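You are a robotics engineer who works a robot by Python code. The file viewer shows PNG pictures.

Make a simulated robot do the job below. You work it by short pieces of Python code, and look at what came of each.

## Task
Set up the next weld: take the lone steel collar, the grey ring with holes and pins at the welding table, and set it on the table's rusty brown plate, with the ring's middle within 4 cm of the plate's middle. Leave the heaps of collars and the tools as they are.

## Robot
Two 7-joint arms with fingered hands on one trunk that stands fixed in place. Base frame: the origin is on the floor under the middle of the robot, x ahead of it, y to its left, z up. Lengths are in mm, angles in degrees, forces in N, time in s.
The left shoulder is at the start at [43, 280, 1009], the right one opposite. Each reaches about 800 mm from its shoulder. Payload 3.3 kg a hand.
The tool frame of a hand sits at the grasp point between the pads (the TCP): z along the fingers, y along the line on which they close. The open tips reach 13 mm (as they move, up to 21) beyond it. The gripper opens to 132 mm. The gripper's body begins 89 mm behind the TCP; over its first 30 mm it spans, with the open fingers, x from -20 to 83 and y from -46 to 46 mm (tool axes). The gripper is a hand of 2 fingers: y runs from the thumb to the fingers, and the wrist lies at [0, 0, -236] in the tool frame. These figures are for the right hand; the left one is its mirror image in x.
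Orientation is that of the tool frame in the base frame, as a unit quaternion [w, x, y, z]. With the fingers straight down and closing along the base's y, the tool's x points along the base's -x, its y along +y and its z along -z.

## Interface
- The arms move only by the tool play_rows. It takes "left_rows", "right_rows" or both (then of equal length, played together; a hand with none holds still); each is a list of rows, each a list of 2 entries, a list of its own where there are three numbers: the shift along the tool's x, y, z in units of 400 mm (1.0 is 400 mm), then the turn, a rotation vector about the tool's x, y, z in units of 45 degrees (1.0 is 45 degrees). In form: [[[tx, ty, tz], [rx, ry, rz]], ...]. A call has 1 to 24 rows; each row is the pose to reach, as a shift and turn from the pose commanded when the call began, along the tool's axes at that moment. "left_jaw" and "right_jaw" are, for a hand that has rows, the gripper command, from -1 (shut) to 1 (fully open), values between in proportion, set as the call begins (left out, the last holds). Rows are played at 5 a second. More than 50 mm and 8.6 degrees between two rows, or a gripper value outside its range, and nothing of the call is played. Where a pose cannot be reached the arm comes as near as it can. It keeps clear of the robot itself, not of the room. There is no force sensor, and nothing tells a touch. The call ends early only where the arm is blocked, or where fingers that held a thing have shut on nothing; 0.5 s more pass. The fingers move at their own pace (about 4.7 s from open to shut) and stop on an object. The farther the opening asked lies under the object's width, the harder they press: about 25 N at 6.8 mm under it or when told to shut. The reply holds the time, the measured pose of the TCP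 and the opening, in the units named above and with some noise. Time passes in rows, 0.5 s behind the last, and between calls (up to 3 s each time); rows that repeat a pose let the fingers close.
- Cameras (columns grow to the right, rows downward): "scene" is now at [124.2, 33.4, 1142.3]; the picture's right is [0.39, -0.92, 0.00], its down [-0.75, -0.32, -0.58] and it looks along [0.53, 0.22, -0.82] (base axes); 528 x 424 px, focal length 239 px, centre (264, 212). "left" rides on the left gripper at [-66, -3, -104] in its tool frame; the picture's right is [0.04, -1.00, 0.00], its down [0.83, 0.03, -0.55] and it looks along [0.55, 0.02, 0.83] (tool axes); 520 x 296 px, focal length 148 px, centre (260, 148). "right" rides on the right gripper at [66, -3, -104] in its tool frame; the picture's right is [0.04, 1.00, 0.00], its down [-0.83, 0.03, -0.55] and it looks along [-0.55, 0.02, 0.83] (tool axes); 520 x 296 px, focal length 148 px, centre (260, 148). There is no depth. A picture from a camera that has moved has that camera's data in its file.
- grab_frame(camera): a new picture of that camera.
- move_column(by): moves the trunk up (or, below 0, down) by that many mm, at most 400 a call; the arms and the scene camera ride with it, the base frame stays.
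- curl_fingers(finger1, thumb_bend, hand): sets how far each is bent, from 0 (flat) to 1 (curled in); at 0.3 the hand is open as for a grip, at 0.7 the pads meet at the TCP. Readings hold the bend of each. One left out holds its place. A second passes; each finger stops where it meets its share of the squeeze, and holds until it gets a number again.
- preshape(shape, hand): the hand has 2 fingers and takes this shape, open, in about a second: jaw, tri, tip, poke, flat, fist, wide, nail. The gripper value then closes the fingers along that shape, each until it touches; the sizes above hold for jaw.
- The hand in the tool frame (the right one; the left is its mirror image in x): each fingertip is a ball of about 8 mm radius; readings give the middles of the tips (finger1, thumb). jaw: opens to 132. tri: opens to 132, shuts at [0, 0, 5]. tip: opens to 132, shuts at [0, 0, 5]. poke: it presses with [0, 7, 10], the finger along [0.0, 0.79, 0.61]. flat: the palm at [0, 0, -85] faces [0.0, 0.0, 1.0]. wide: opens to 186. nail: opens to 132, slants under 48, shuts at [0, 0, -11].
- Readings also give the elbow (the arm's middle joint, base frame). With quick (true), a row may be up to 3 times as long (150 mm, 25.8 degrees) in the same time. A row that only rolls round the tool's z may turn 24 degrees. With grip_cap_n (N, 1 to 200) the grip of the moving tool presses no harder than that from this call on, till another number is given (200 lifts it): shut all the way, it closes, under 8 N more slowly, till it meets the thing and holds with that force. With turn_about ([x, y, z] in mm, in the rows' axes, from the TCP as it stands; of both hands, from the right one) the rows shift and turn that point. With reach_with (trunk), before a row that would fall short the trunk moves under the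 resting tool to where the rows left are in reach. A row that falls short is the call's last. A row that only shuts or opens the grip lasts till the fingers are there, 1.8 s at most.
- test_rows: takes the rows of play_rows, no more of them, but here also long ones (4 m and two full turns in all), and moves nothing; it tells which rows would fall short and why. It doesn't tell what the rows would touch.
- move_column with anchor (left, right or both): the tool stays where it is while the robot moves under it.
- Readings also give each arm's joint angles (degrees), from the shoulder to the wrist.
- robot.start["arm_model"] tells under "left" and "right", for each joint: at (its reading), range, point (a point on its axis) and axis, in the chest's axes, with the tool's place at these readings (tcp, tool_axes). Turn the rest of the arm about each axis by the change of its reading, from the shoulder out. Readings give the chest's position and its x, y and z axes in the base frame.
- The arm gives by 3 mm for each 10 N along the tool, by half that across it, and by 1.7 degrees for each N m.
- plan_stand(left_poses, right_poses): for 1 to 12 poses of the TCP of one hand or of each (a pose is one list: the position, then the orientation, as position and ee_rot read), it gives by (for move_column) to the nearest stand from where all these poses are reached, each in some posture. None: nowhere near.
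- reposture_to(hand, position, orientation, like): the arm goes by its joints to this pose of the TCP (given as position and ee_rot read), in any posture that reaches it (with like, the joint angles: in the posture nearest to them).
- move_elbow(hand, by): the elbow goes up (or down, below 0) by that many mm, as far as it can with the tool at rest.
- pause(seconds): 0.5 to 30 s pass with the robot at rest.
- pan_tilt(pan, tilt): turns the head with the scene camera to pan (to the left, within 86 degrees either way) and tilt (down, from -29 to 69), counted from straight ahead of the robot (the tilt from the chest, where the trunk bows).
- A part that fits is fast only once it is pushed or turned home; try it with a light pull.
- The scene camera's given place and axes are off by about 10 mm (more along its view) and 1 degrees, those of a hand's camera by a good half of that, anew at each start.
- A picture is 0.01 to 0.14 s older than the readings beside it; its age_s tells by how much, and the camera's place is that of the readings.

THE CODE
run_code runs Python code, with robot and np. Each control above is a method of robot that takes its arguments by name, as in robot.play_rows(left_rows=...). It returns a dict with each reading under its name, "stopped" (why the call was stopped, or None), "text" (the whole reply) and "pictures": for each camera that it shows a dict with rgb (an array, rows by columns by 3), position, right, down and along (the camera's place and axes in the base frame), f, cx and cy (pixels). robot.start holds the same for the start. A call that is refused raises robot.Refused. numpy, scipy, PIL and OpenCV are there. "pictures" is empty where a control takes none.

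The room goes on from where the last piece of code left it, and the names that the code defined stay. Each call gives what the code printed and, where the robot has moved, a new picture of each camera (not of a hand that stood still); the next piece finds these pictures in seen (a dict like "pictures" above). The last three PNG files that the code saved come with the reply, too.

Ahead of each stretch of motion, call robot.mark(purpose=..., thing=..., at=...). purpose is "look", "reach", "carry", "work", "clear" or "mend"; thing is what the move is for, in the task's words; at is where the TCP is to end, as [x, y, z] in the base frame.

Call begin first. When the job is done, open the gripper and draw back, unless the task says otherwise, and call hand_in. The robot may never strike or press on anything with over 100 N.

Request:
begin()

```text
The code runs in /workdir/runs/start0.
time: 0.0
left_position: [271.9, 307.4, 852.9]
left_ee_rot: [-0.001, -0.001, 1.0, -0.001]
left_finger_gap: 131.9
left_shape: jaw
left_bend: [0.3, 0.3]
left_fingertips: [[-0.2, 73.5, 4.9], [-0.4, -74.6, 5.4]]
left_joint angles: [144.0, 53.5, -103.8, 142.1, -83.5, 36.5, -92.7]
left_elbow: [181.2, 500.0, 1147.4]
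right_position: [282.7, 24.3, 800.7]
right_ee_rot: [-0.002, 0.0, 1.0, -0.001]
right_finger_gap: 131.6
right_shape: jaw
right_bend: [0.3, 0.3]
right_fingertips: [[-0.3, 74.0, 6.0], [0.2, -73.7, 4.8]]
right_joint angles: [118.8, -14.1, -88.1, 96.4, -83.7, 21.0, 112.0]
right_elbow: [297.4, -185.1, 1115.8]
trunk travel left (down, up): [-293.0, 468.0]
chest position: [26.5, 2.1, 1009.9]
chest axes: [[0.9933, -0.0004, -0.1157], [0.0002, 1.0, -0.0019], [0.1157, 0.0019, 0.9933]]
head pan, tilt: [22.7, 54.6]
at 0 s; pictures: scene, right, left
```

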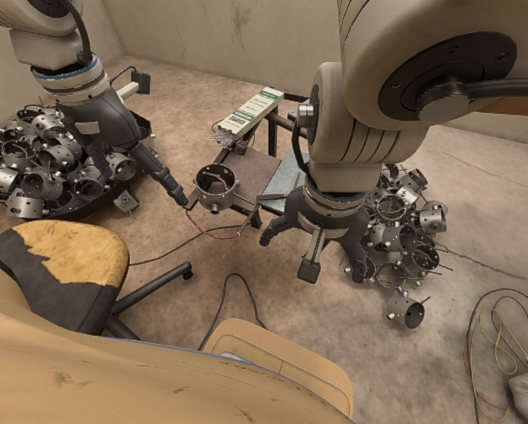

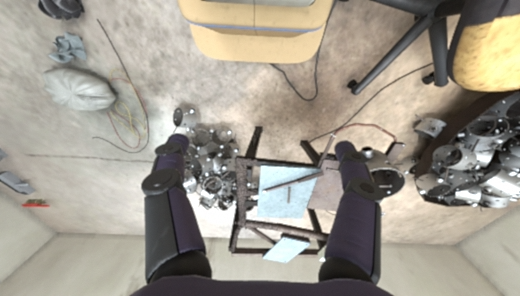

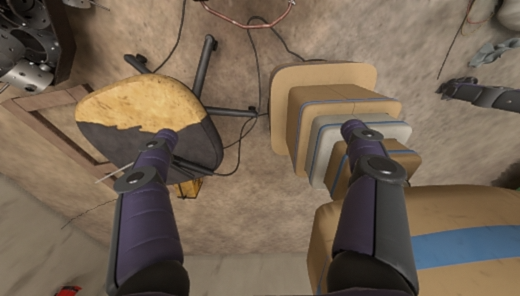

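```python
from PIL import Image
import numpy as np
s=robot.start
print(s.keys())
for k,p in s['pictures'].items():
    print(k,{a:b for a,b in p.items() if a!='rgb'})
print(s['arm_model'])
def crop(p,box,sc,name):
    im=Image.fromarray(np.asarray(p['rgb']).astype('uint8')).crop(box)
    im=im.resize((im.width*sc,im.height*sc),Image.BICUBIC); im.save(name)
crop(s['pictures']['scene'],(160,70,340,260),6,'a.png')
crop(s['pictures']['right'],(220,110,430,280),6,'b.png')
crop(s['pictures']['scene'],(0,0,528,424),2,'c.png')
```

```text
dict_keys(['stopped', 'text', 'time', 'left_position', 'left_ee_rot', 'left_finger_gap', 'left_shape', 'left_bend', 'left_fingertips', 'left_joint angles', 'left_elbow', 'right_position', 'right_ee_rot', 'right_finger_gap', 'right_shape', 'right_bend', 'right_fingertips', 'right_joint angles', 'right_elbow', 'trunk travel left (down, up)', 'chest position', 'chest axes', 'head pan, tilt', 'pictures', 'arm_model'])
scene {'position': array([ 124.2,   33.4, 1142.3]), 'right': array([ 3.853e-01, -9.228e-01,  4.000e-04]), 'down': array([-0.7544, -0.3153, -0.5758]), 'along': array([ 0.5314,  0.2215, -0.8176]), 'f': 238.7, 'cx': 264.0, 'cy': 212.0, 'age_s': 0.074}
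right {'position': array([217.8,  22.9, 904.3]), 'right': array([-4.140e-02,  9.992e-01, -2.000e-04]), 'down': array([0.8337, 0.0347, 0.5511]), 'along': array([ 0.5507,  0.0226, -0.8344]), 'f': 148.0, 'cx': 260.0, 'cy': 148.0, 'age_s': 0.084}
left {'position': array([338.9, 304.1, 956.1]), 'right': array([-0.0377, -0.9993,  0.0012]), 'down': array([-0.8328,  0.0321,  0.5526]), 'along': array([-0.5522,  0.0199, -0.8335]), 'f': 148.0, 'cx': 260.0, 'cy': 148.0, 'age_s': 0.104}
{'left': {'at': [143.98, 53.48, -103.84, 142.07, -83.5, 36.49, -92.67], 'range': [[-66.0, 170.0], [-23.0, 147.0], [-147.0, 147.0], [2.0, 144.0], [-84.0, 84.0], [-115.0, 115.0], [-172.0, 172.0]], 'point': [[16.3, 212.2, 1.0], [16.3, 278.3, 1.2], [46.7, 348.4, 43.5], [136.1, 495.7, 156.0], [181.5, 300.9, 159.7], [230.0, 303.1, 108.2], [236.5, 303.3, 53.6]], 'axis': [[0.0002, -1.0, -0.0019], [-0.8109, -0.0013, 0.5852], [-0.348, -0.8029, -0.484], [0.6749, 0.1438, -0.7238], [-0.7272, -0.0371, -0.6854], [-0.0483, 0.9988, -0.0029], [-0.1181, -0.0028, 0.993]], 'slides': [False, False, False, False, False, False, False], 'tcp': [257.9, 303.8, -126.5], 'tool_axes': [[-0.993, -0.0017, -0.1181], [-0.002, 1.0, 0.0026], [0.1181, 0.0028, -0.993]]}, 'right': {'at': [118.8, -14.12, -88.06, 96.38, -83.73, 20.96, 112.04], 'range': [[-66.0, 170.0], [-23.0, 147.0], [-147.0, 147.0], [2.0, 144.0], [-84.0, 84.0], [-115.0, 115.0], [-172.0, 172.0]], 'point': [[16.4, -216.1, 0.2], [16.4, -282.1, 0.1], [90.5, -260.9, 41.2], [256.9, -183.9, 134.7], [216.2, 11.4, 120.2], [247.2, 21.1, 57.4], [253.7, 21.2, 2.8]], 'axis': [[0.0002, -1.0, -0.0019], [0.4849, 0.0018, -0.8746], [0.8481, 0.2433, 0.4707], [-0.4774, -0.0345, 0.878], [0.8173, 0.3495, 0.4581], [-0.3729, 0.9269, -0.0419], [0.1179, 0.0025, -0.993]], 'slides': [False, False, False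, False, False, False, False], 'tcp': [275.1, 21.7, -177.3], 'tool_axes': [[-0.993, 0.0001, -0.1179], [-0.0001, 1.0, 0.0025], [0.1179, 0.0025, -0.993]]}}
at 0 s; pictures: a.png, b.png, c.png
```

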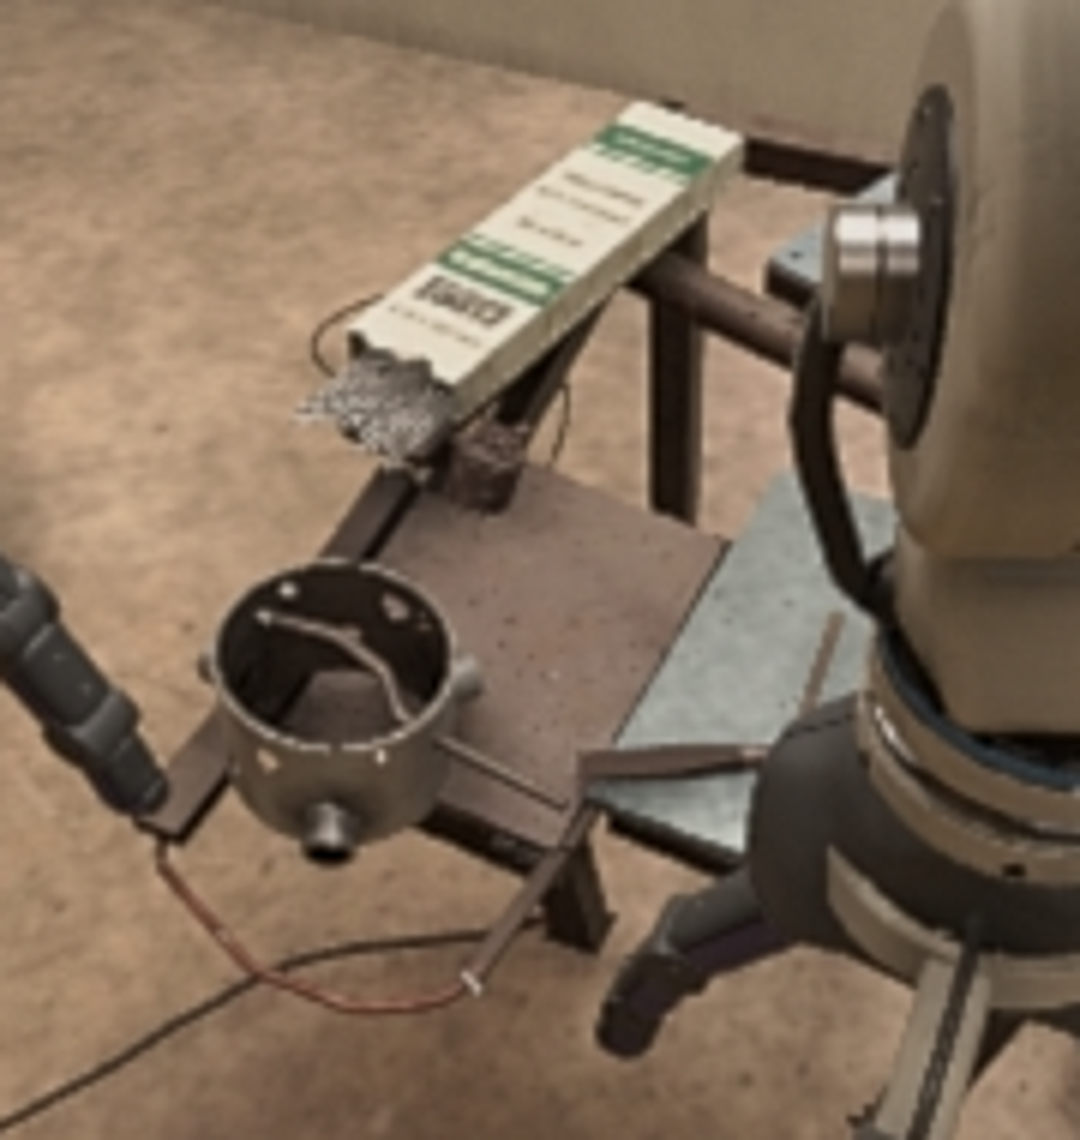

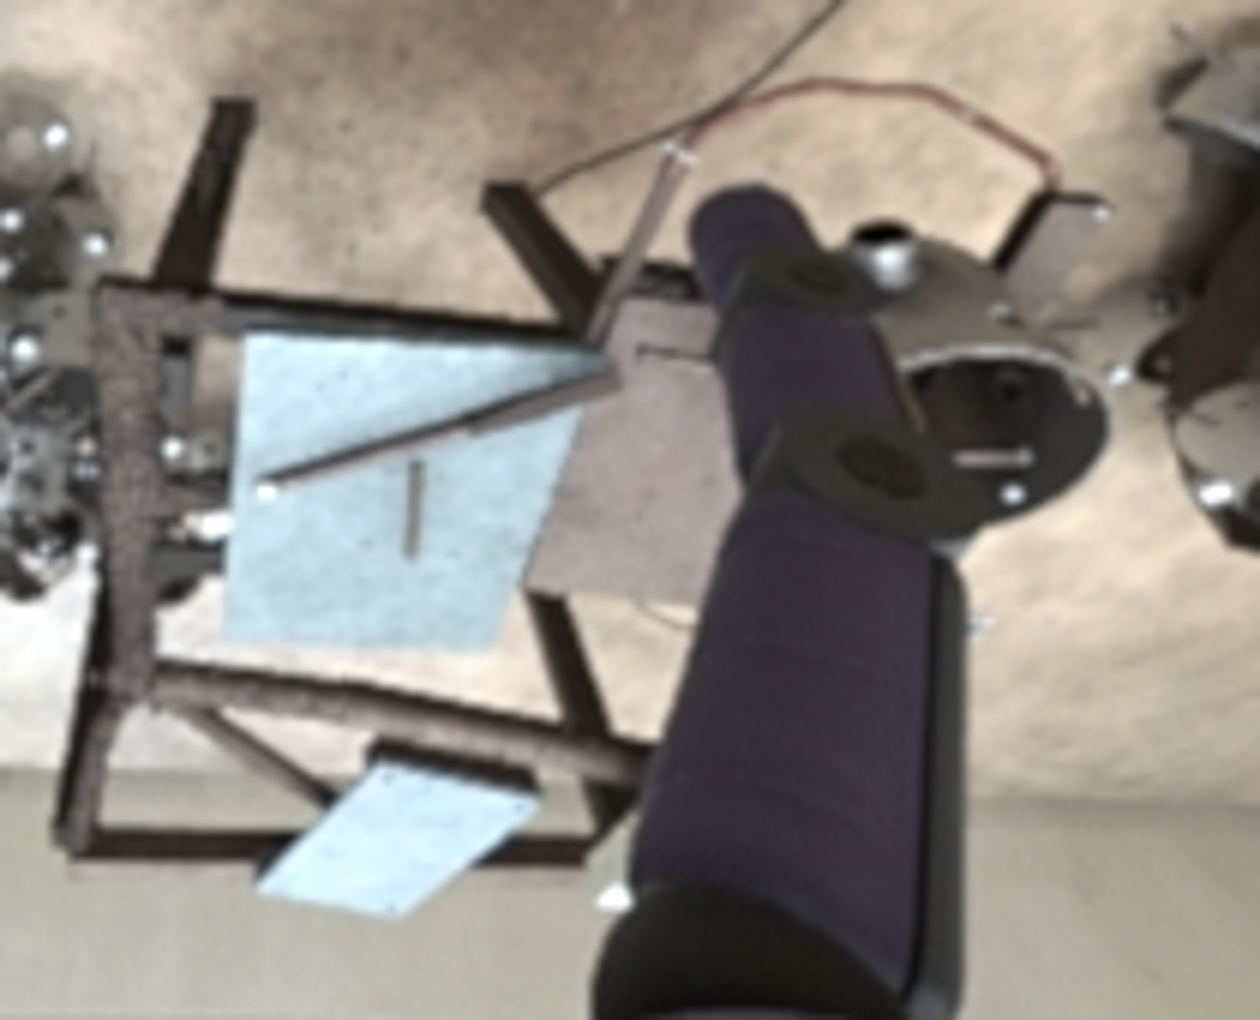

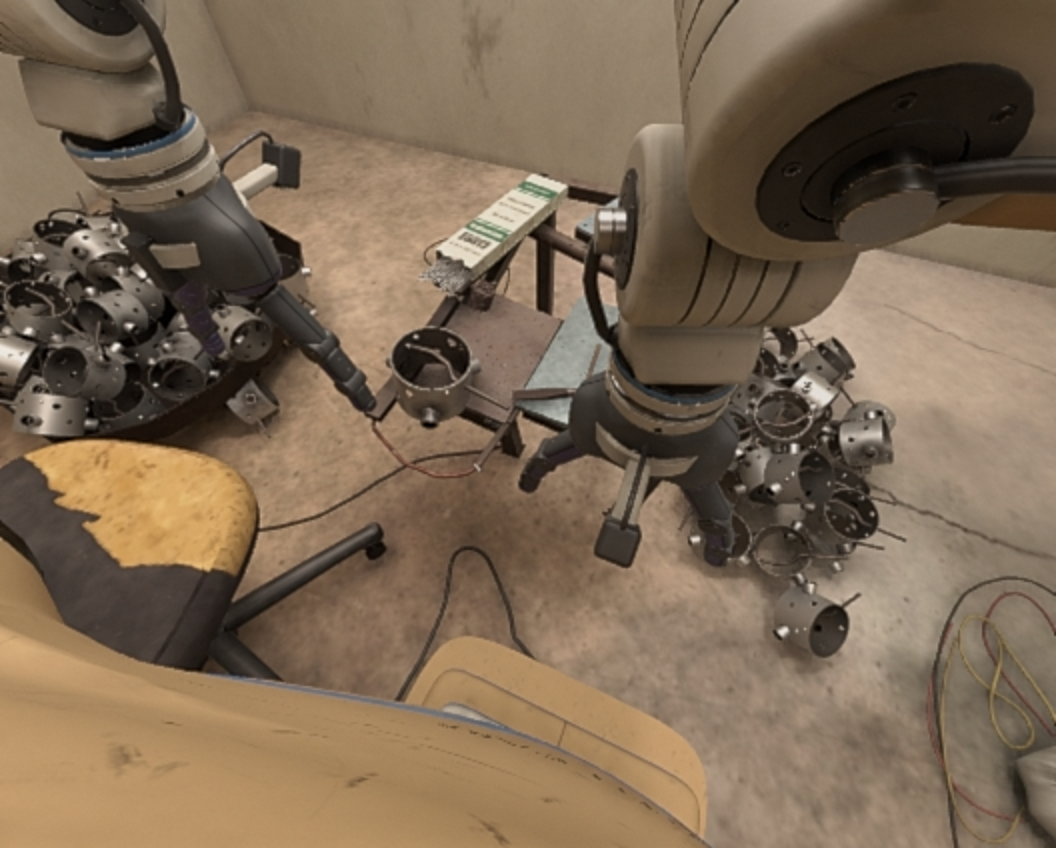

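```python
def avg(cam,n=6):
    ps=[robot.grab_frame(camera=cam)['pictures'][cam] for _ in range(n)]
    p=dict(ps[-1]); p['rgb']=np.mean([np.asarray(q['rgb'],float) for q in ps],0)
    for k in ('position','right','down','along'): p[k]=np.mean([q[k] for q in ps],0)
    return p
S0=avg('scene');R0=avg('right');L0=avg('left')
def ray(p,u,v):
    d=np.array(p['along'])+np.array(p['right'])*(u-p['cx'])/p['f']+np.array(p['down'])*(v-p['cy'])/p['f']
    return np.array(p['position'],float),d/np.linalg.norm(d)
def tri(*obs):
    A=np.zeros((3,3));b=np.zeros(3);rs=[ray(*o) for o in obs]
    for o,d in rs:
        M=np.eye(3)-np.outer(d,d);A+=M;b+=M@o
    X=np.linalg.solve(A,b)
    return X.round(1),[round(float(np.linalg.norm(np.cross(X-o,d))),1) for o,d in rs]
def onz(p,u,v,z):
    o,d=ray(p,u,v);return (o+d*(z-o[2])/d[2]).round(1)
def proj(p,X):
    d=np.asarray(X,float)-p['position'];z=d@p['along']
    return np.stack([p['cx']+p['f']*(d@p['right'])/z,p['cy']+p['f']*(d@p['down'])/z],-1)
sa=lambda x,y:(S0,160+x/6,70+y/6)
rb=lambda x,y:(R0,220+x/6,110+y/6)
for n,a,b in [('nozzle',(328,852),(885,235)),('clamp',(472,982),(680,153)),('platefarR',(728,542),(525,588)),('barend',(160,838),(1055,192)),('pinend',(563,806),(640,350)),('wire in',(262,617),(1027,457)),('leg',(580,945),(505,188)),('tool end',(583,765),(618,380))]:
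    print(n,tri(sa(*a),rb(*b)))
crop(S0,(180,130,300,230),10,'a.png')
crop(R0,(295,125,415,225),10,'b.png')
crop(L0,(140,0,360,100),5,'c.png')
```

```text
nozzle (array([430.3, 317.6, 578.5]), [4.8, 4.8])
clamp (array([409.4, 232.9, 545.5]), [3.9, 3.9])
platefarR (array([746.7, 231.9, 539.8]), [6.9, 6.9])
barend (array([423.6, 417.7, 545.1]), [4.5, 4.5])
pinend (array([498.5, 225.4, 580.7]), [4.5, 4.5])
wire in (array([521.8, 399.3, 620.5]), [4.2, 4.2])
leg (array([654.3, 296.1, 167. ]), [6.1, 6.1])
tool end (array([545.1, 236.9, 552.5]), [5.6, 5.6])
at 0 s; pictures: a.png, b.png, c.png
```

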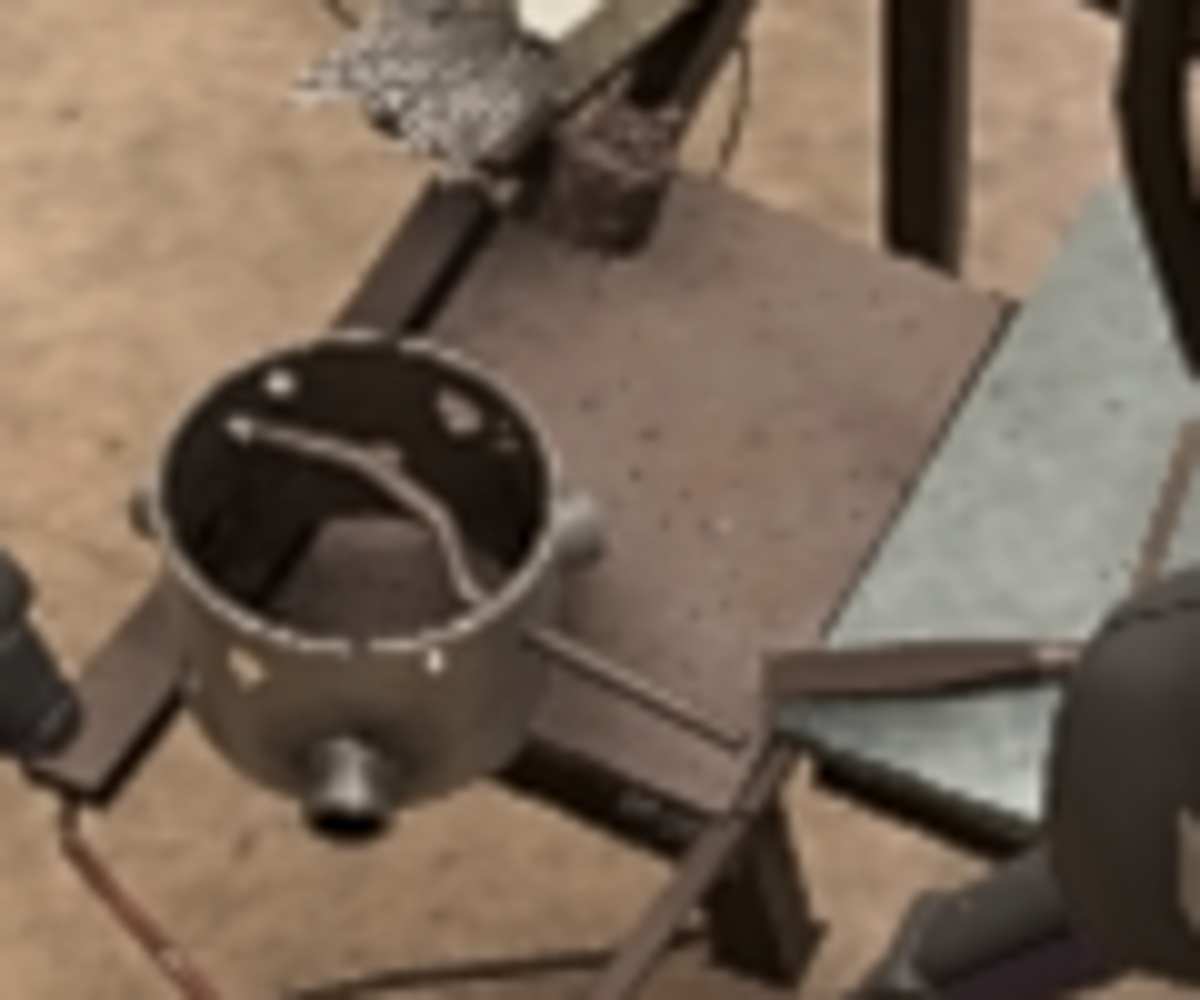

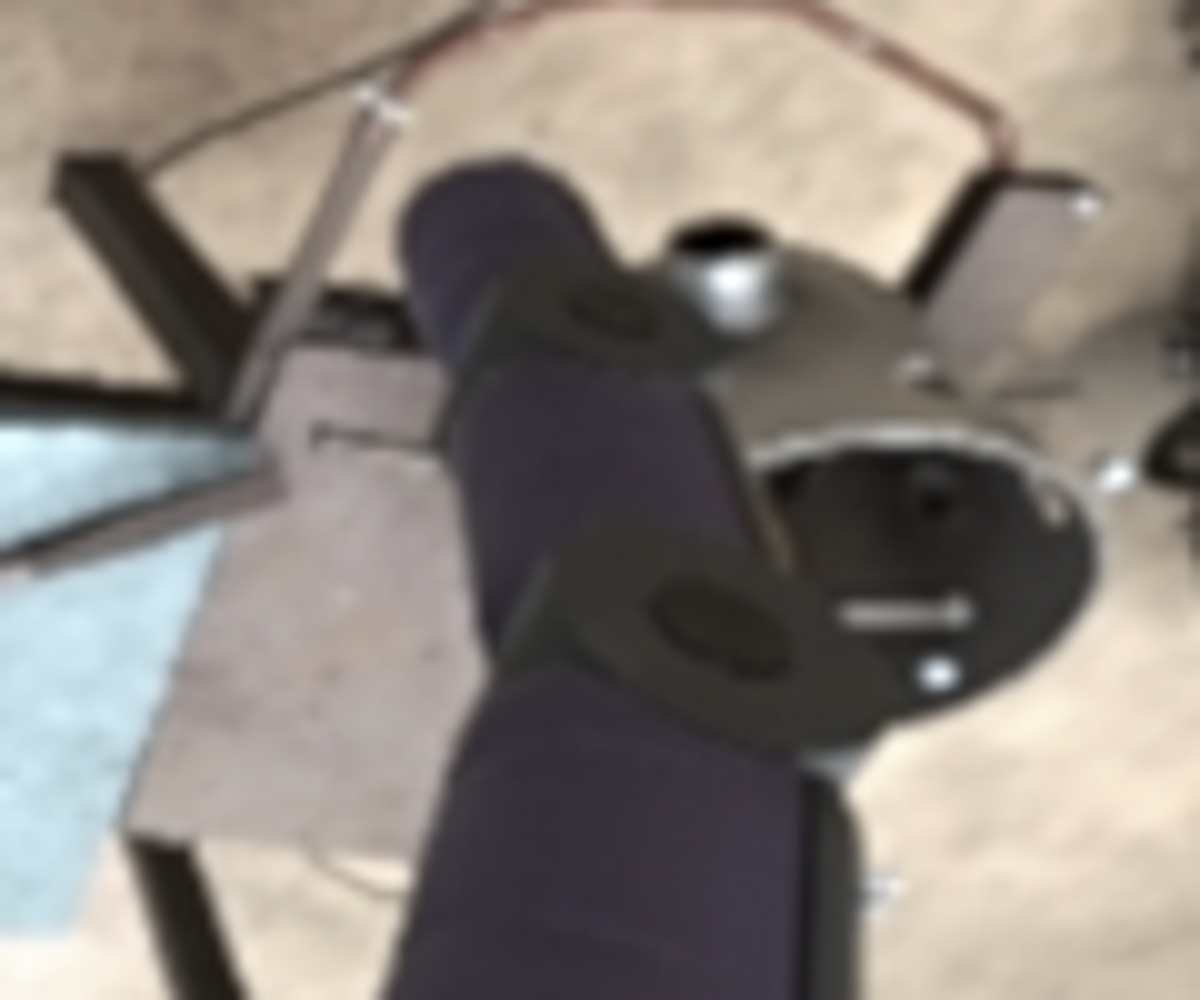

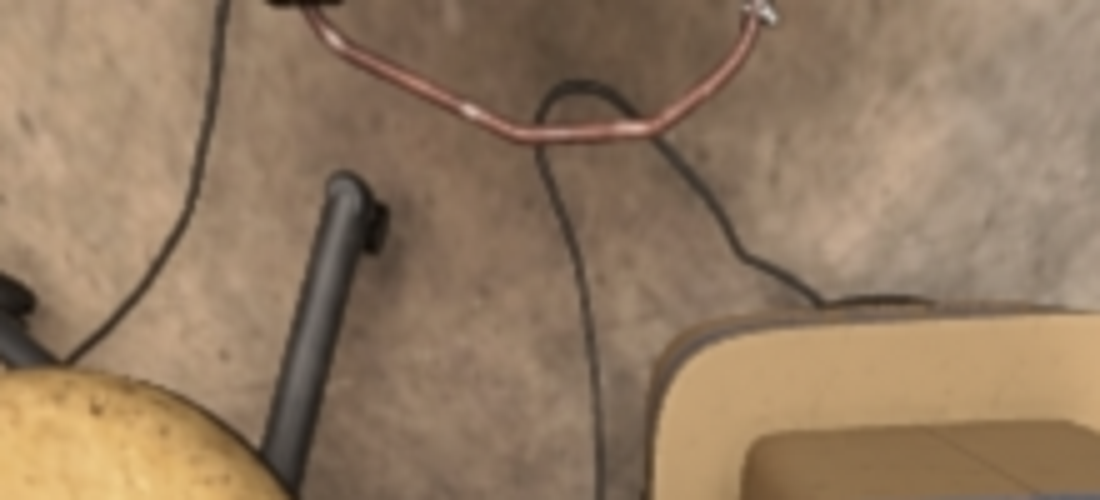

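```python
crop(S0,(245,180,385,300),8,'a.png')
crop(S0,(60,90,200,220),8,'b.png')
crop(L0,(90,100,430,296),4,'c.png')
```

```text
at 0 s; pictures: a.png, b.png, c.png
```

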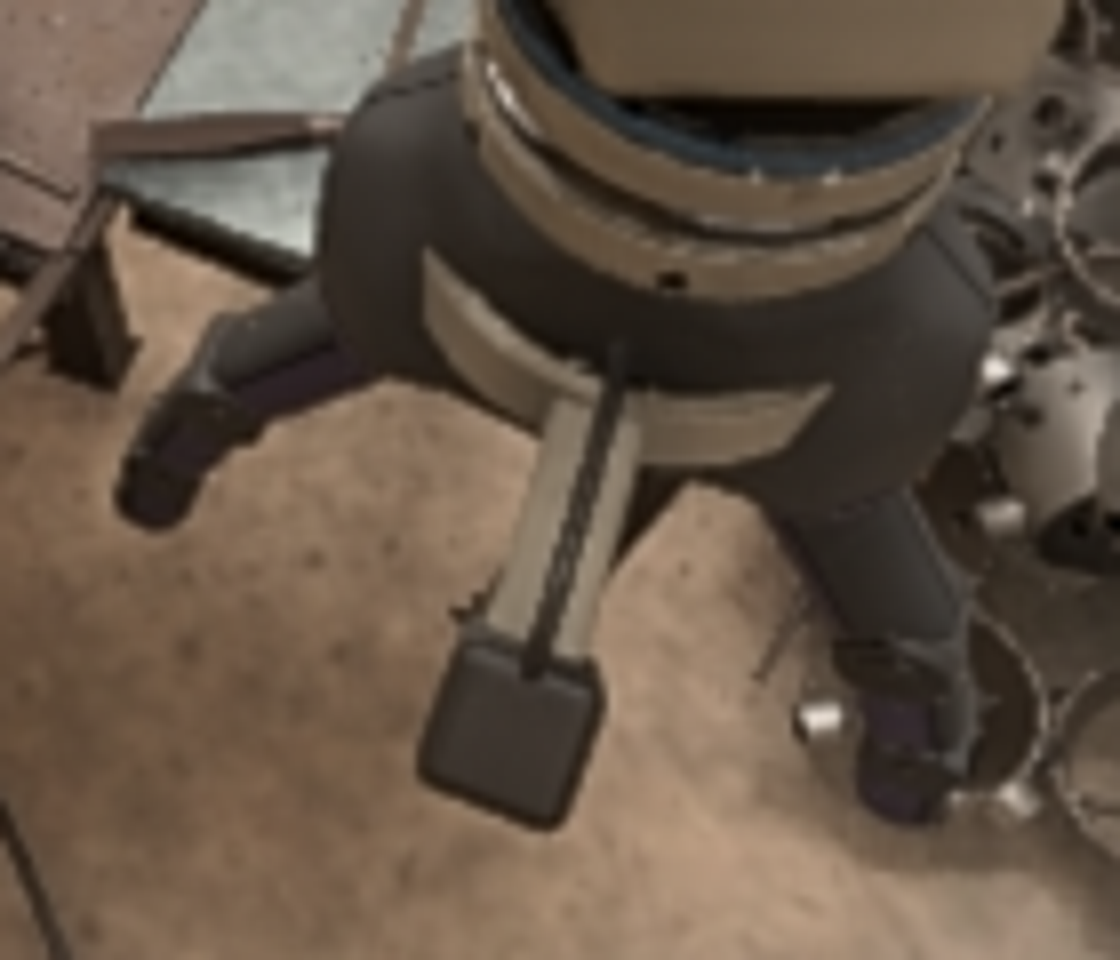

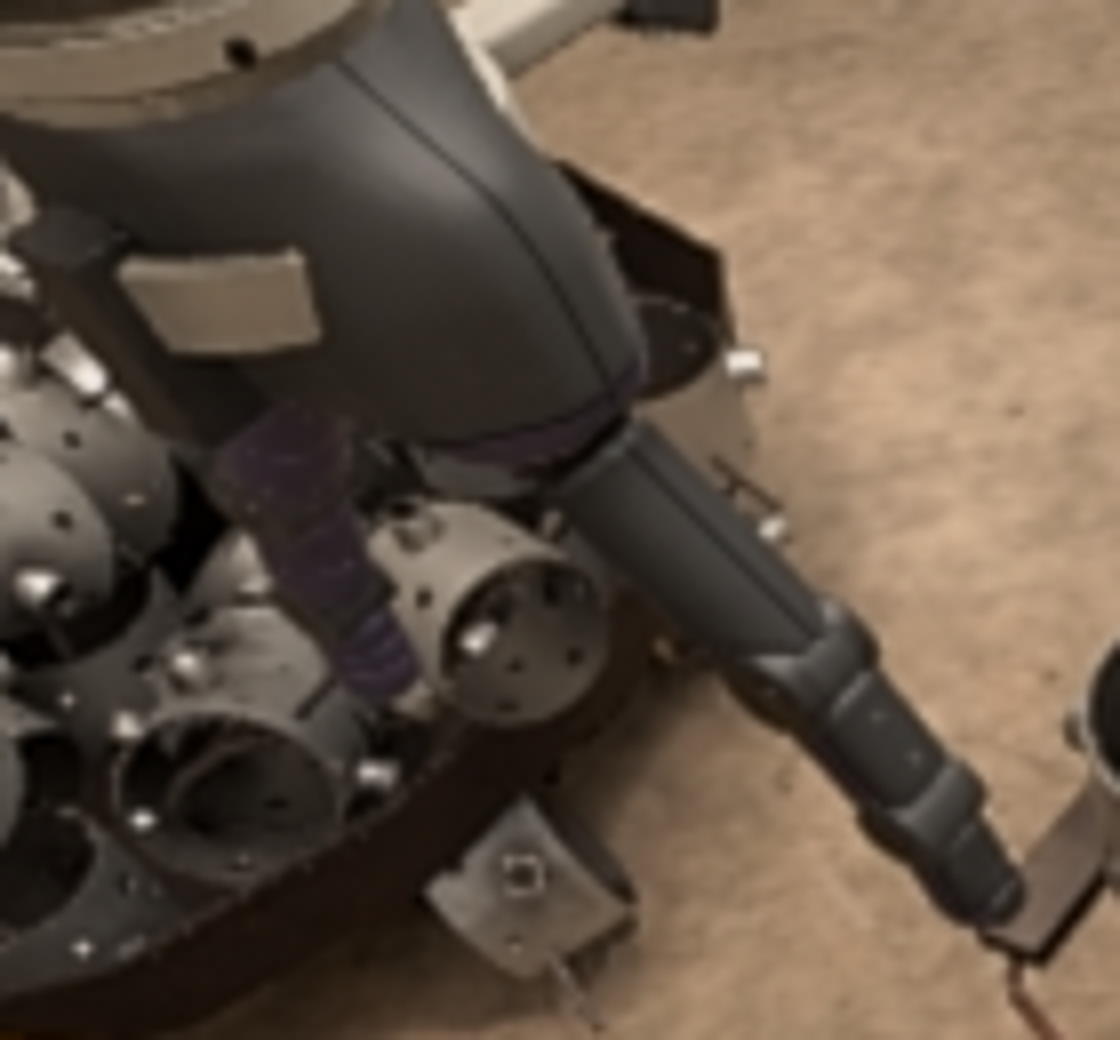

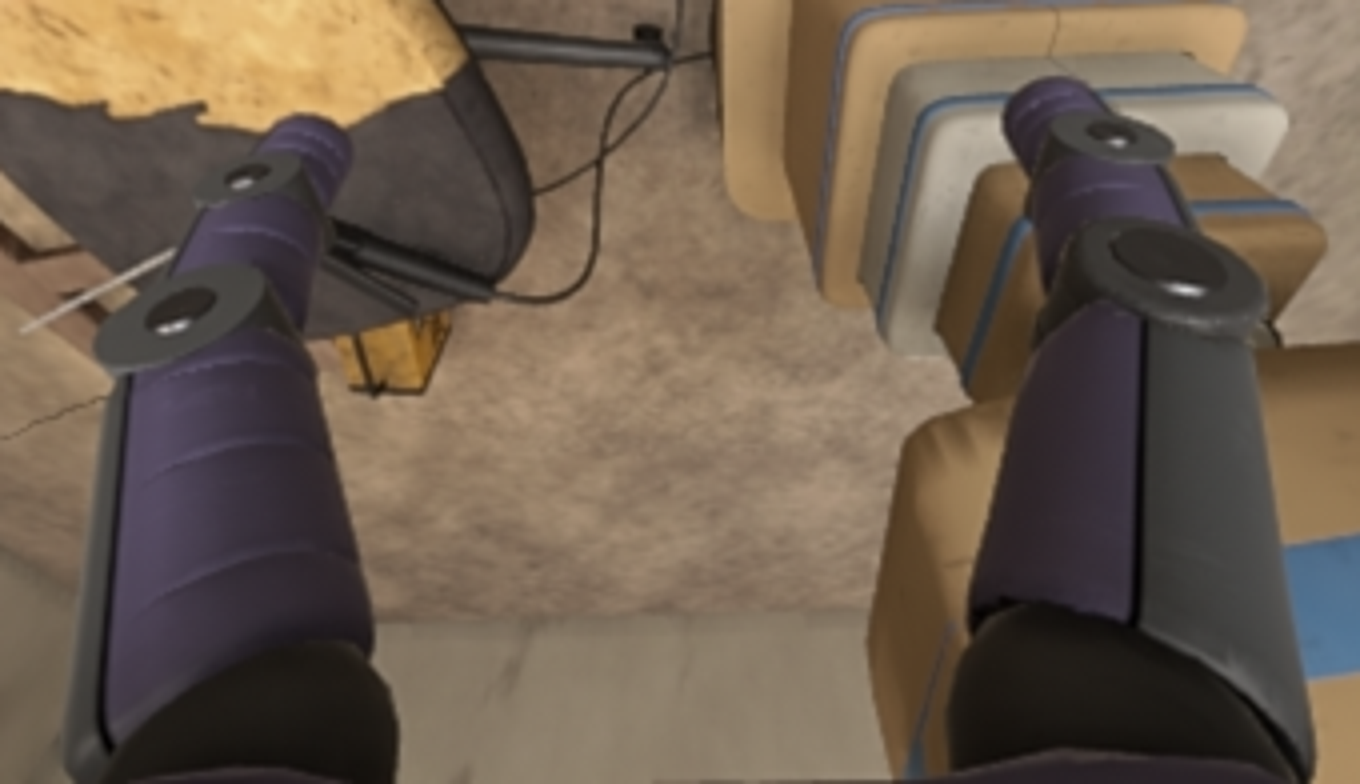

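```python
from scipy.spatial.transform import Rotation as Rot
from scipy.optimize import least_squares
s10=lambda x,y:(180+x/10,130+y/10)
rimS=[s10(*q) for q in [(160,495),(190,410),(260,355),(360,335),(450,355),(520,410),(555,495),(525,575),(460,625),(380,645),(280,637),(200,585)]]
def fitc(P):
    P=np.array(P)[:,:2];r=least_squares(lambda c:np.linalg.norm(P-c[:2],axis=1)-c[2],[*P.mean(0),50]);return r.x.round(1),np.abs(r.fun).max().round(1)
for z in (600,620,640,660): print(z,fitc([onz(S0,*q,z) for q in rimS]))
r10=lambda x,y:(295+x/10,125+y/10)
rimR=[r10(*q) for q in [(760,455),(830,435),(920,430),(1010,445),(1075,490),(1100,560),(1070,640),(990,705),(890,740)]]
for z in (600,620,640,660): print('R',z,fitc([onz(R0,*q,z) for q in rimR]))
for z in (520,540):
  print(z,[onz(S0,*s10(*q),z) for q in [(1015,300),(690,170),(720,815),(530,735),(430,330),(270,605),(630,255),(560,235)]])
for P in ([[490,345,625,0,0,1,0]],[[490,345,625,0,0,1,0],[620,320,625,0,0,1,0],[620,320,700,0,0,1,0],[490,345,740,0,0,1,0]]):
    print(robot.plan_stand(left_poses=P))
```

```text
600 (array([536. , 366.5,  63.3]), np.float64(5.7))
620 (array([520.8, 354.3,  60.9]), np.float64(5.5))
640 (array([505.6, 342. ,  58.6]), np.float64(5.3))
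660 (array([490.4, 329.7,  56.3]), np.float64(5.1))
R 600 (array([546.1, 382.5,  78.1]), np.float64(5.4))
R 620 (array([524.5, 358.9,  73. ]), np.float64(5.0))
R 640 (array([502.9, 335.2,  67.8]), np.float64(4.7))
R 660 (array([481.4, 311.6,  62.7]), np.float64(4.4))
520 [array([775.1, 233.5, 520. ]), array([795.3, 377.4, 520. ]), array([515.7, 238.1, 520. ]), array([520.9, 308.6, 520. ]), array([675.9, 429.1, 520. ]), array([536.5, 415.5, 520. ]), array([741.7, 378. , 520. ]), array([741.5, 407.8, 520. ])]
540 [array([754.2, 227. , 540. ]), array([773.7, 366.4, 540. ]), array([503.1, 231.5, 540. ]), array([508.2, 299.8, 540. ]), array([658.1, 416.3, 540. ]), array([523.2, 403.2, 540. ]), array([721.8, 366.9, 540. ]), array([721.7, 395.8, 540. ])]
{'stopped': None, 'text': 'by: -100.0', 'by': -100.0, 'pictures': {}}
{'stopped': None, 'text': 'by: None', 'by': None, 'pictures': {}}
at 0 s; pictures: scene
```

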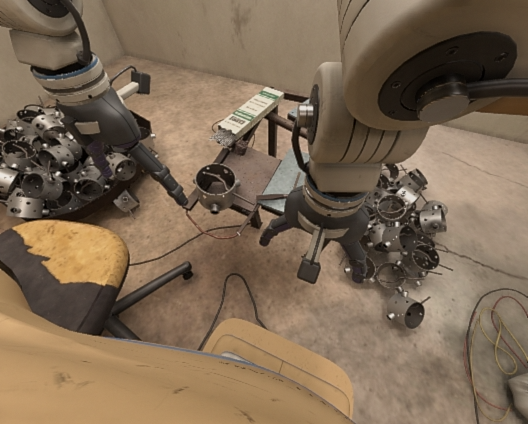

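```python
from PIL import ImageDraw
def cropg(p,box,sc,name,gamma=1.0,marks=(),lines=(),step=10):
    a=(255*(np.clip(np.asarray(p['rgb'],float),0,255)/255)**gamma).astype('uint8')
    im=Image.fromarray(a).crop(box);im=im.resize((im.width*sc,im.height*sc),Image.BICUBIC);d=ImageDraw.Draw(im)
    for u in range((box[0]//step+1)*step,box[2],step): d.text(((u-box[0])*sc,0),'|%d'%u,fill=(255,255,0))
    for v in range((box[1]//step+1)*step,box[3],step): d.text((0,(v-box[1])*sc-5),'-%d'%v,fill=(255,255,0))
    for m in marks:
        x,y=(m[0]-box[0])*sc,(m[1]-box[1])*sc;d.ellipse([x-3,y-3,x+3,y+3],outline=(0,255,0))
    for l in lines: d.line([((m[0]-box[0])*sc,(m[1]-box[1])*sc) for m in l],fill=(0,255,255))
    im.save(name)
cropg(S0,(150,130,330,340),6,'a.png',.7)
cropg(R0,(230,50,430,220),6,'b.png',.8)
cropg(L0,(150,0,350,110),6,'c.png',.8)
def q_of(R):
    x,y,z,w=R.as_quat();return [w,x,y,z]
def R_of(q): return Rot.from_quat([q[1],q[2],q[3],q[0]])
Rd=R_of([0,0,1,0])
for t in (0,5,10,15,20,25,30):
    R=Rot.from_euler('y',-t,degrees=True)*Rd
    print(t,R.apply([0,0,1]).round(2),[robot.plan_stand(left_poses=[p+q_of(R) for p in PP])['by'] for PP in ([[500,345,625]],[[600,320,625]],[[640,320,625]],[[500,345,625],[500,345,680],[640,320,625],[640,320,670]])])
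```

```text
0 [ 0.  0. -1.] [-100.0, -200.0, None, None]
5 [ 0.09  0.   -1.  ] [-100.0, -200.0, None, None]
10 [ 0.17  0.   -0.98] [0.0, -200.0, -200.0, -200.0]
15 [ 0.26  0.   -0.97] [0.0, -200.0, -200.0, -200.0]
20 [ 0.34  0.   -0.94] [0.0, -200.0, -200.0, -200.0]
25 [ 0.42  0.   -0.91] [0.0, -100.0, -200.0, -200.0]
30 [ 0.5   0.   -0.87] [0.0, -100.0, -200.0, -200.0]
at 0 s; pictures: scene, a.png, b.png, c.png
```

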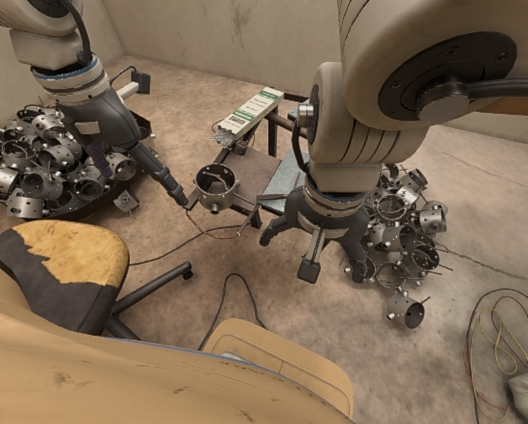

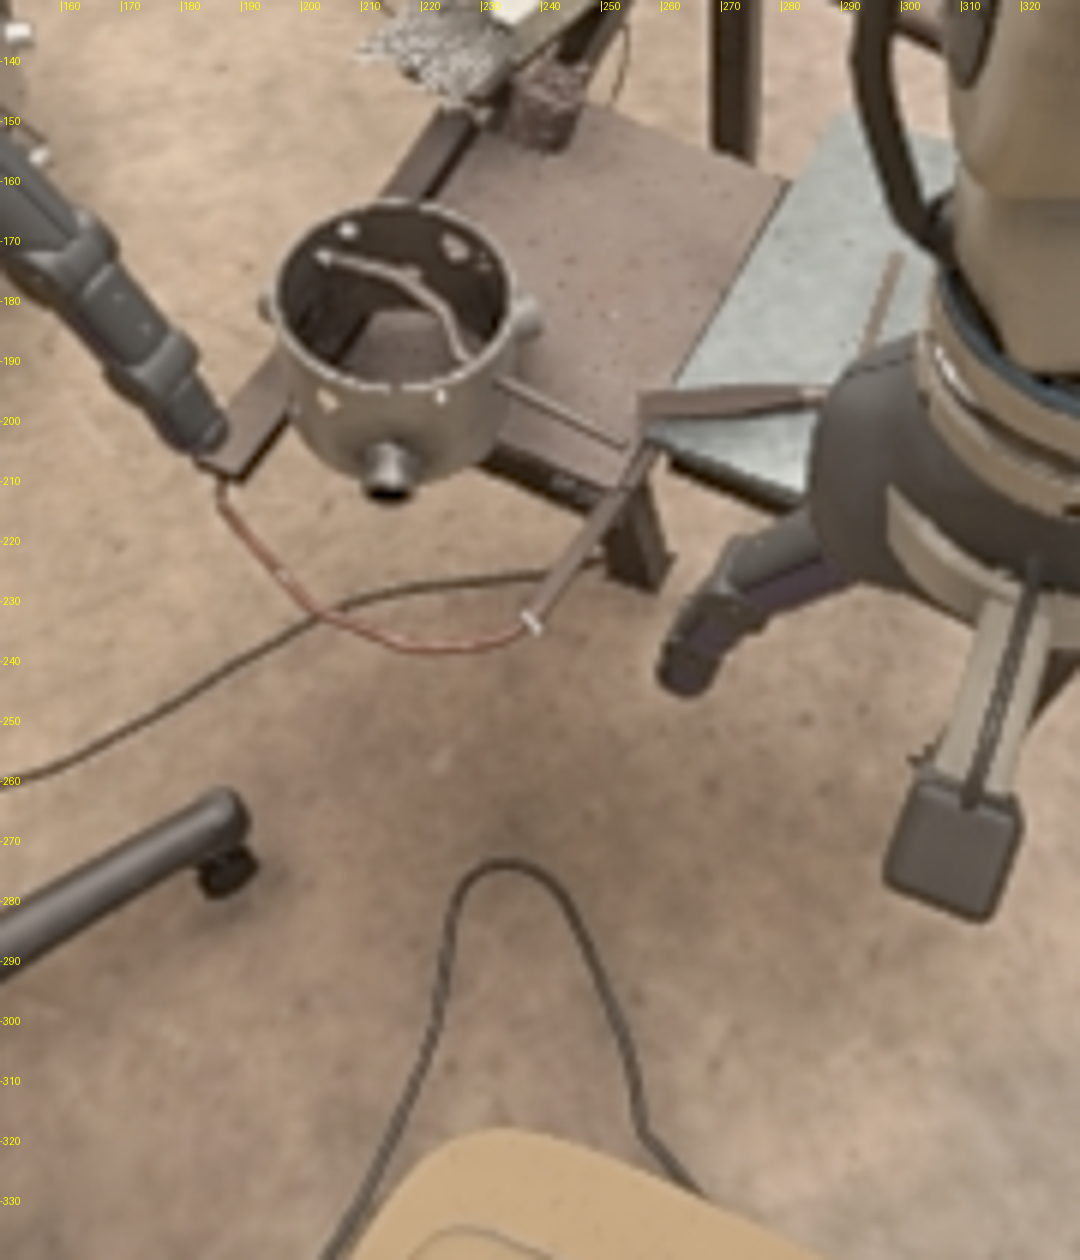

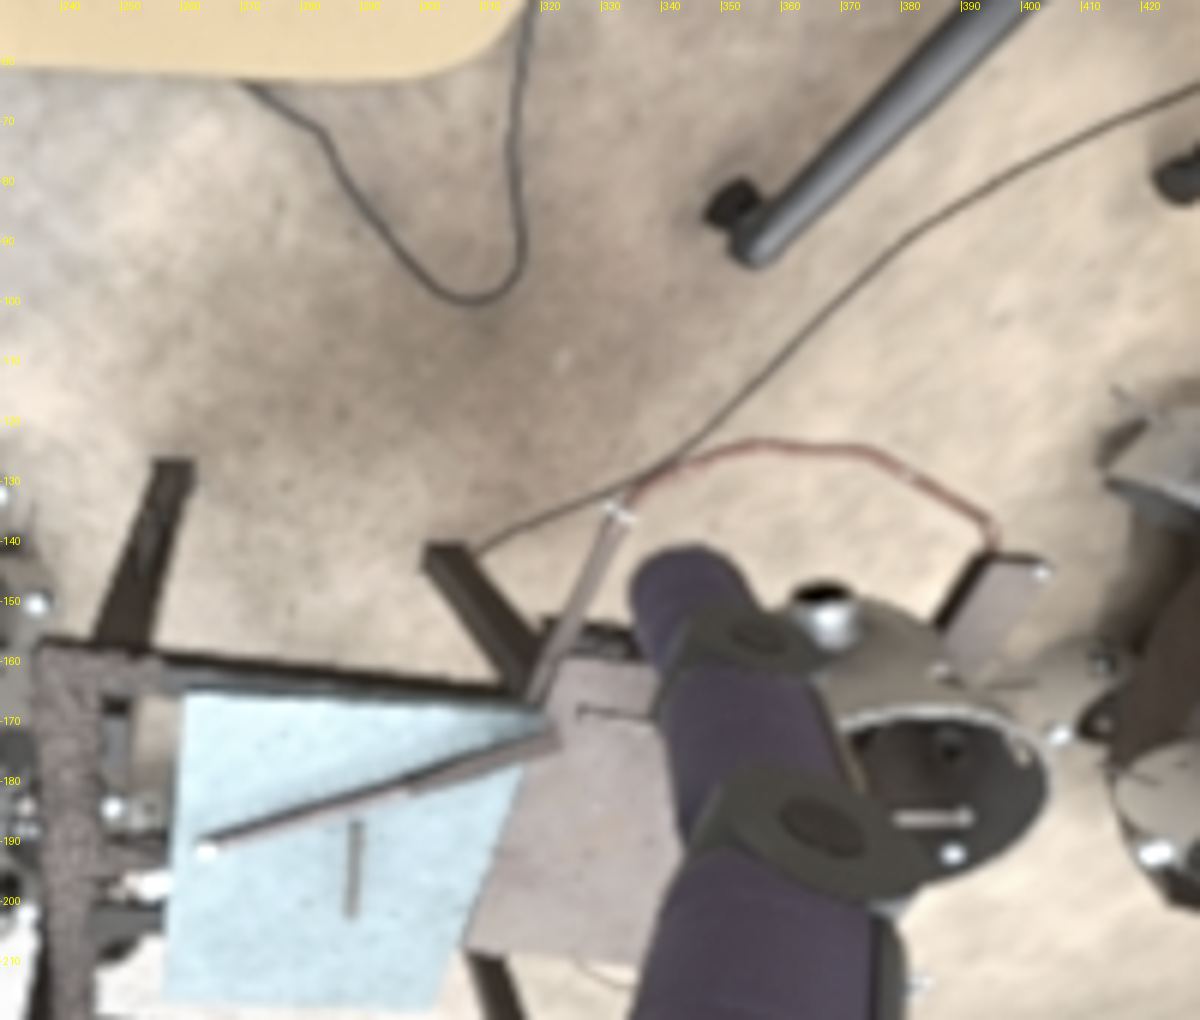

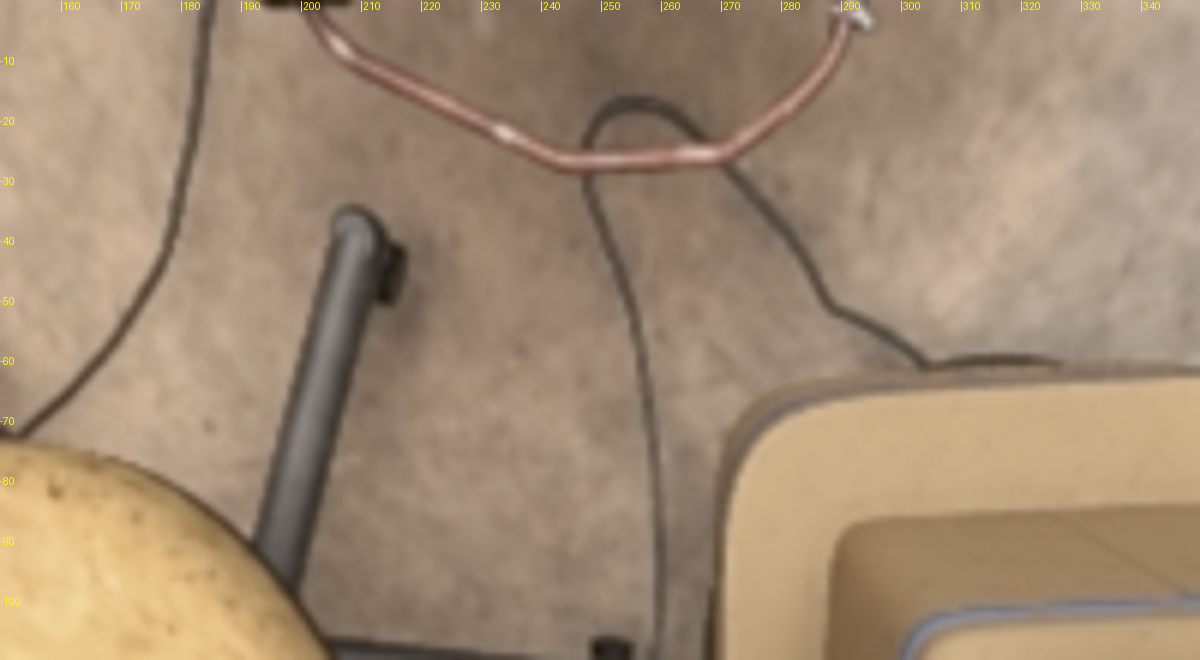

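```python
A=lambda x,y:('S0',150+x/6,130+y/6)
B=lambda x,y:('R0',230+x/6,50+y/6)
C=lambda x,y:('L0',150+x/6,y/6)
V={'S0':S0,'R0':R0,'L0':L0}
pts={
'kink':([A(643,1130),B(322,132),C(832,308)],4),
'apex':([A(515,863),B(470,301),C(637,102)],4),
'spot':([A(440,758),B(562,358)],0),
'foot':([A(657,592),B(425,545)],0),
'clamp':([A(531,623),B(619,513),C(852,17)],None),
'b1':([A(224,507),B(988,522),C(345,52)],None),
'b2':([A(395,648),B(868,453),C(560,160)],None),
'b3':([B(760,444),C(725,152)],None),
'chair':([A(225,812),B(755,245),C(355,230)],None),
'nozzle':([A(388,491),B(820,594)],None),
'pfr':([A(790,183),B(465,948)],None),
'pin':([A(624,447),B(580,710)],None),
'wire':([A(322,257),B(968,817)],None),
'hole':([A(348,230),B(953,854)],None),
'stub':([A(897,255),B(351,917)],None),
'bar':([A(238,473),B(995,562)],None),
}
def tips(r,h): return np.array(r[h+'_position'])+R_of(r[h+'_ee_rot']).apply(r[h+'_fingertips'])
tl,tr=tips(s,'left'),tips(s,'right')
known=[(A(195,422),tl[1]),(A(686,668),tr[0]),(('S0',245+905/8,180+782/8),tr[1]),(B(688,600),tr[0]),(('R0',178.5,143),tr[1]),(('L0',90+307/4,100+157/4),tl[0]),(('L0',90+1050/4,100+120/4),tl[1])]
def corr(p,c):
    M=np.stack([p['right'],p['down'],p['along']],1);q=dict(p)
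    q['position']=p['position']+M@c[:3];M2=M@Rot.from_rotvec(np.radians(c[3:6])).as_matrix()
    q['right'],q['down'],q['along']=M2.T;return q
def BA(verbose=True):
    names=list(pts)
    X0=np.concatenate([np.zeros(18)]+[tri(*[(V[o[0]],o[1],o[2]) for o in pts[n][0]])[0] for n in names])
    def cams(x): return {k:corr(p,x[6*'SRL'.index(k[0]):][:6]) for k,p in V.items()}
    def f(x):
        W=cams(x);r=list(x[:18]/np.array([6,6,10,.7,.7,.7]+[4,4,6,.5,.5,.5]*2))
        for i,n in enumerate(names):
            X=x[18+3*i:21+3*i]
            for o in pts[n][0]: r+=list((proj(W[o[0]],X)-o[1:])/.6)
            if pts[n][1] is not None: r.append((X[2]-pts[n][1])/3)
        for o,X in known: r+=list((proj(W[o[0]],X)-o[1:])/1.5)
        return np.array(r)
    r=least_squares(f,X0,loss='soft_l1');x=r.x;W=cams(x)
    print(x[:18].reshape(3,6).round(1),r.cost)
    P={n:x[18+3*i:21+3*i] for i,n in enumerate(names)}
    if verbose:
        for n in names: print(n,P[n].round(1),[(o[0],(proj(W[o[0]],P[n])-o[1:]).round(1).tolist()) for o in pts[n][0]])
        for o,X in known: print(o[0],(proj(W[o[0]],X)-o[1:]).round(1))
    return W,P,x[:18].reshape(3,6)
W,P,cal=BA()
```

```text
[[ 1.   9.4 -2.6 -0.2 -0.4 -0.5]
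 [-2.7 -4.8 -4.  -0.1 -0.4 -0.2]
 [ 0.9  5.   9.  -0.6  0.   0.4]] 45.97654961418033
kink [306.  144.8   3.7] [('S0', [-0.1, -0.3]), ('R0', [-0.1, -0.1]), ('L0', [0.1, 0.1])]
apex [452.1 314.2   4.3] [('S0', [1.9, 0.2]), ('R0', [0.2, 0.2]), ('L0', [-0.5, 0.2])]
spot [ 5.072e+02  4.248e+02 -1.000e-01] [('S0', [0.2, 0.2]), ('R0', [0.3, 0.2])]
foot [7.344e+02 3.229e+02 1.000e-01] [('S0', [-0.0, -0.2]), ('R0', [-0.1, -0.3])]
clamp [402.9 232.6 535.4] [('S0', [0.2, 0.1]), ('R0', [0.5, -0.5]), ('L0', [0.1, -0.3])]
b1 [401.3 407.  535.4] [('S0', [0.1, 0.2]), ('R0', [0.2, -0.1]), ('L0', [-0.0, -0.1])]
b2 [369.6 335.7 530.9] [('S0', [-13.5, -6.3]), ('R0', [-0.4, -0.5]), ('L0', [0.3, -0.1])]
b3 [366.9 277.2 545.6] [('R0', [-0.3, 1.5]), ('L0', [-0.2, 0.5])]
chair [377.9 542.7  56.9] [('S0', [-0.5, 0.2]), ('R0', [-0.1, 0.4]), ('L0', [0.2, -0.1])]
nozzle [429.1 322.7 561.6] [('S0', [-0.1, 0.1]), ('R0', [-0.0, 0.1])]
pfr [724.2 224.2 548. ] [('S0', [-0.4, 0.1]), ('R0', [-0.4, 0.2])]
pin [486.9 220.4 581.4] [('S0', [0.1, -0.0]), ('R0', [0.0, -0.1])]
wire [513.6 398.2 615.4] [('S0', [0.2, -0.2]), ('R0', [0.1, -0.3])]
hole [523.8 386.3 629.3] [('S0', [0.2, -0.1]), ('R0', [0.1, -0.2])]
stub [693.6 145.9 548.7] [('S0', [0.0, -0.0]), ('R0', [0.0, -0.0])]
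bar [412.3 400.6 555.1] [('S0', [-0.1, 0.1]), ('R0', [-0.0, 0.2])]
S0 [0.1 0.7]
S0 [1.2 1.1]
S0 [-0.3 -0.1]
R0 [ 0.3 -0.5]
R0 [-0.5  0.5]
L0 [ 0.1 -0.3]
L0 [-0.3  0.7]
at 0 s; pictures: none, as the robot has not moved
```

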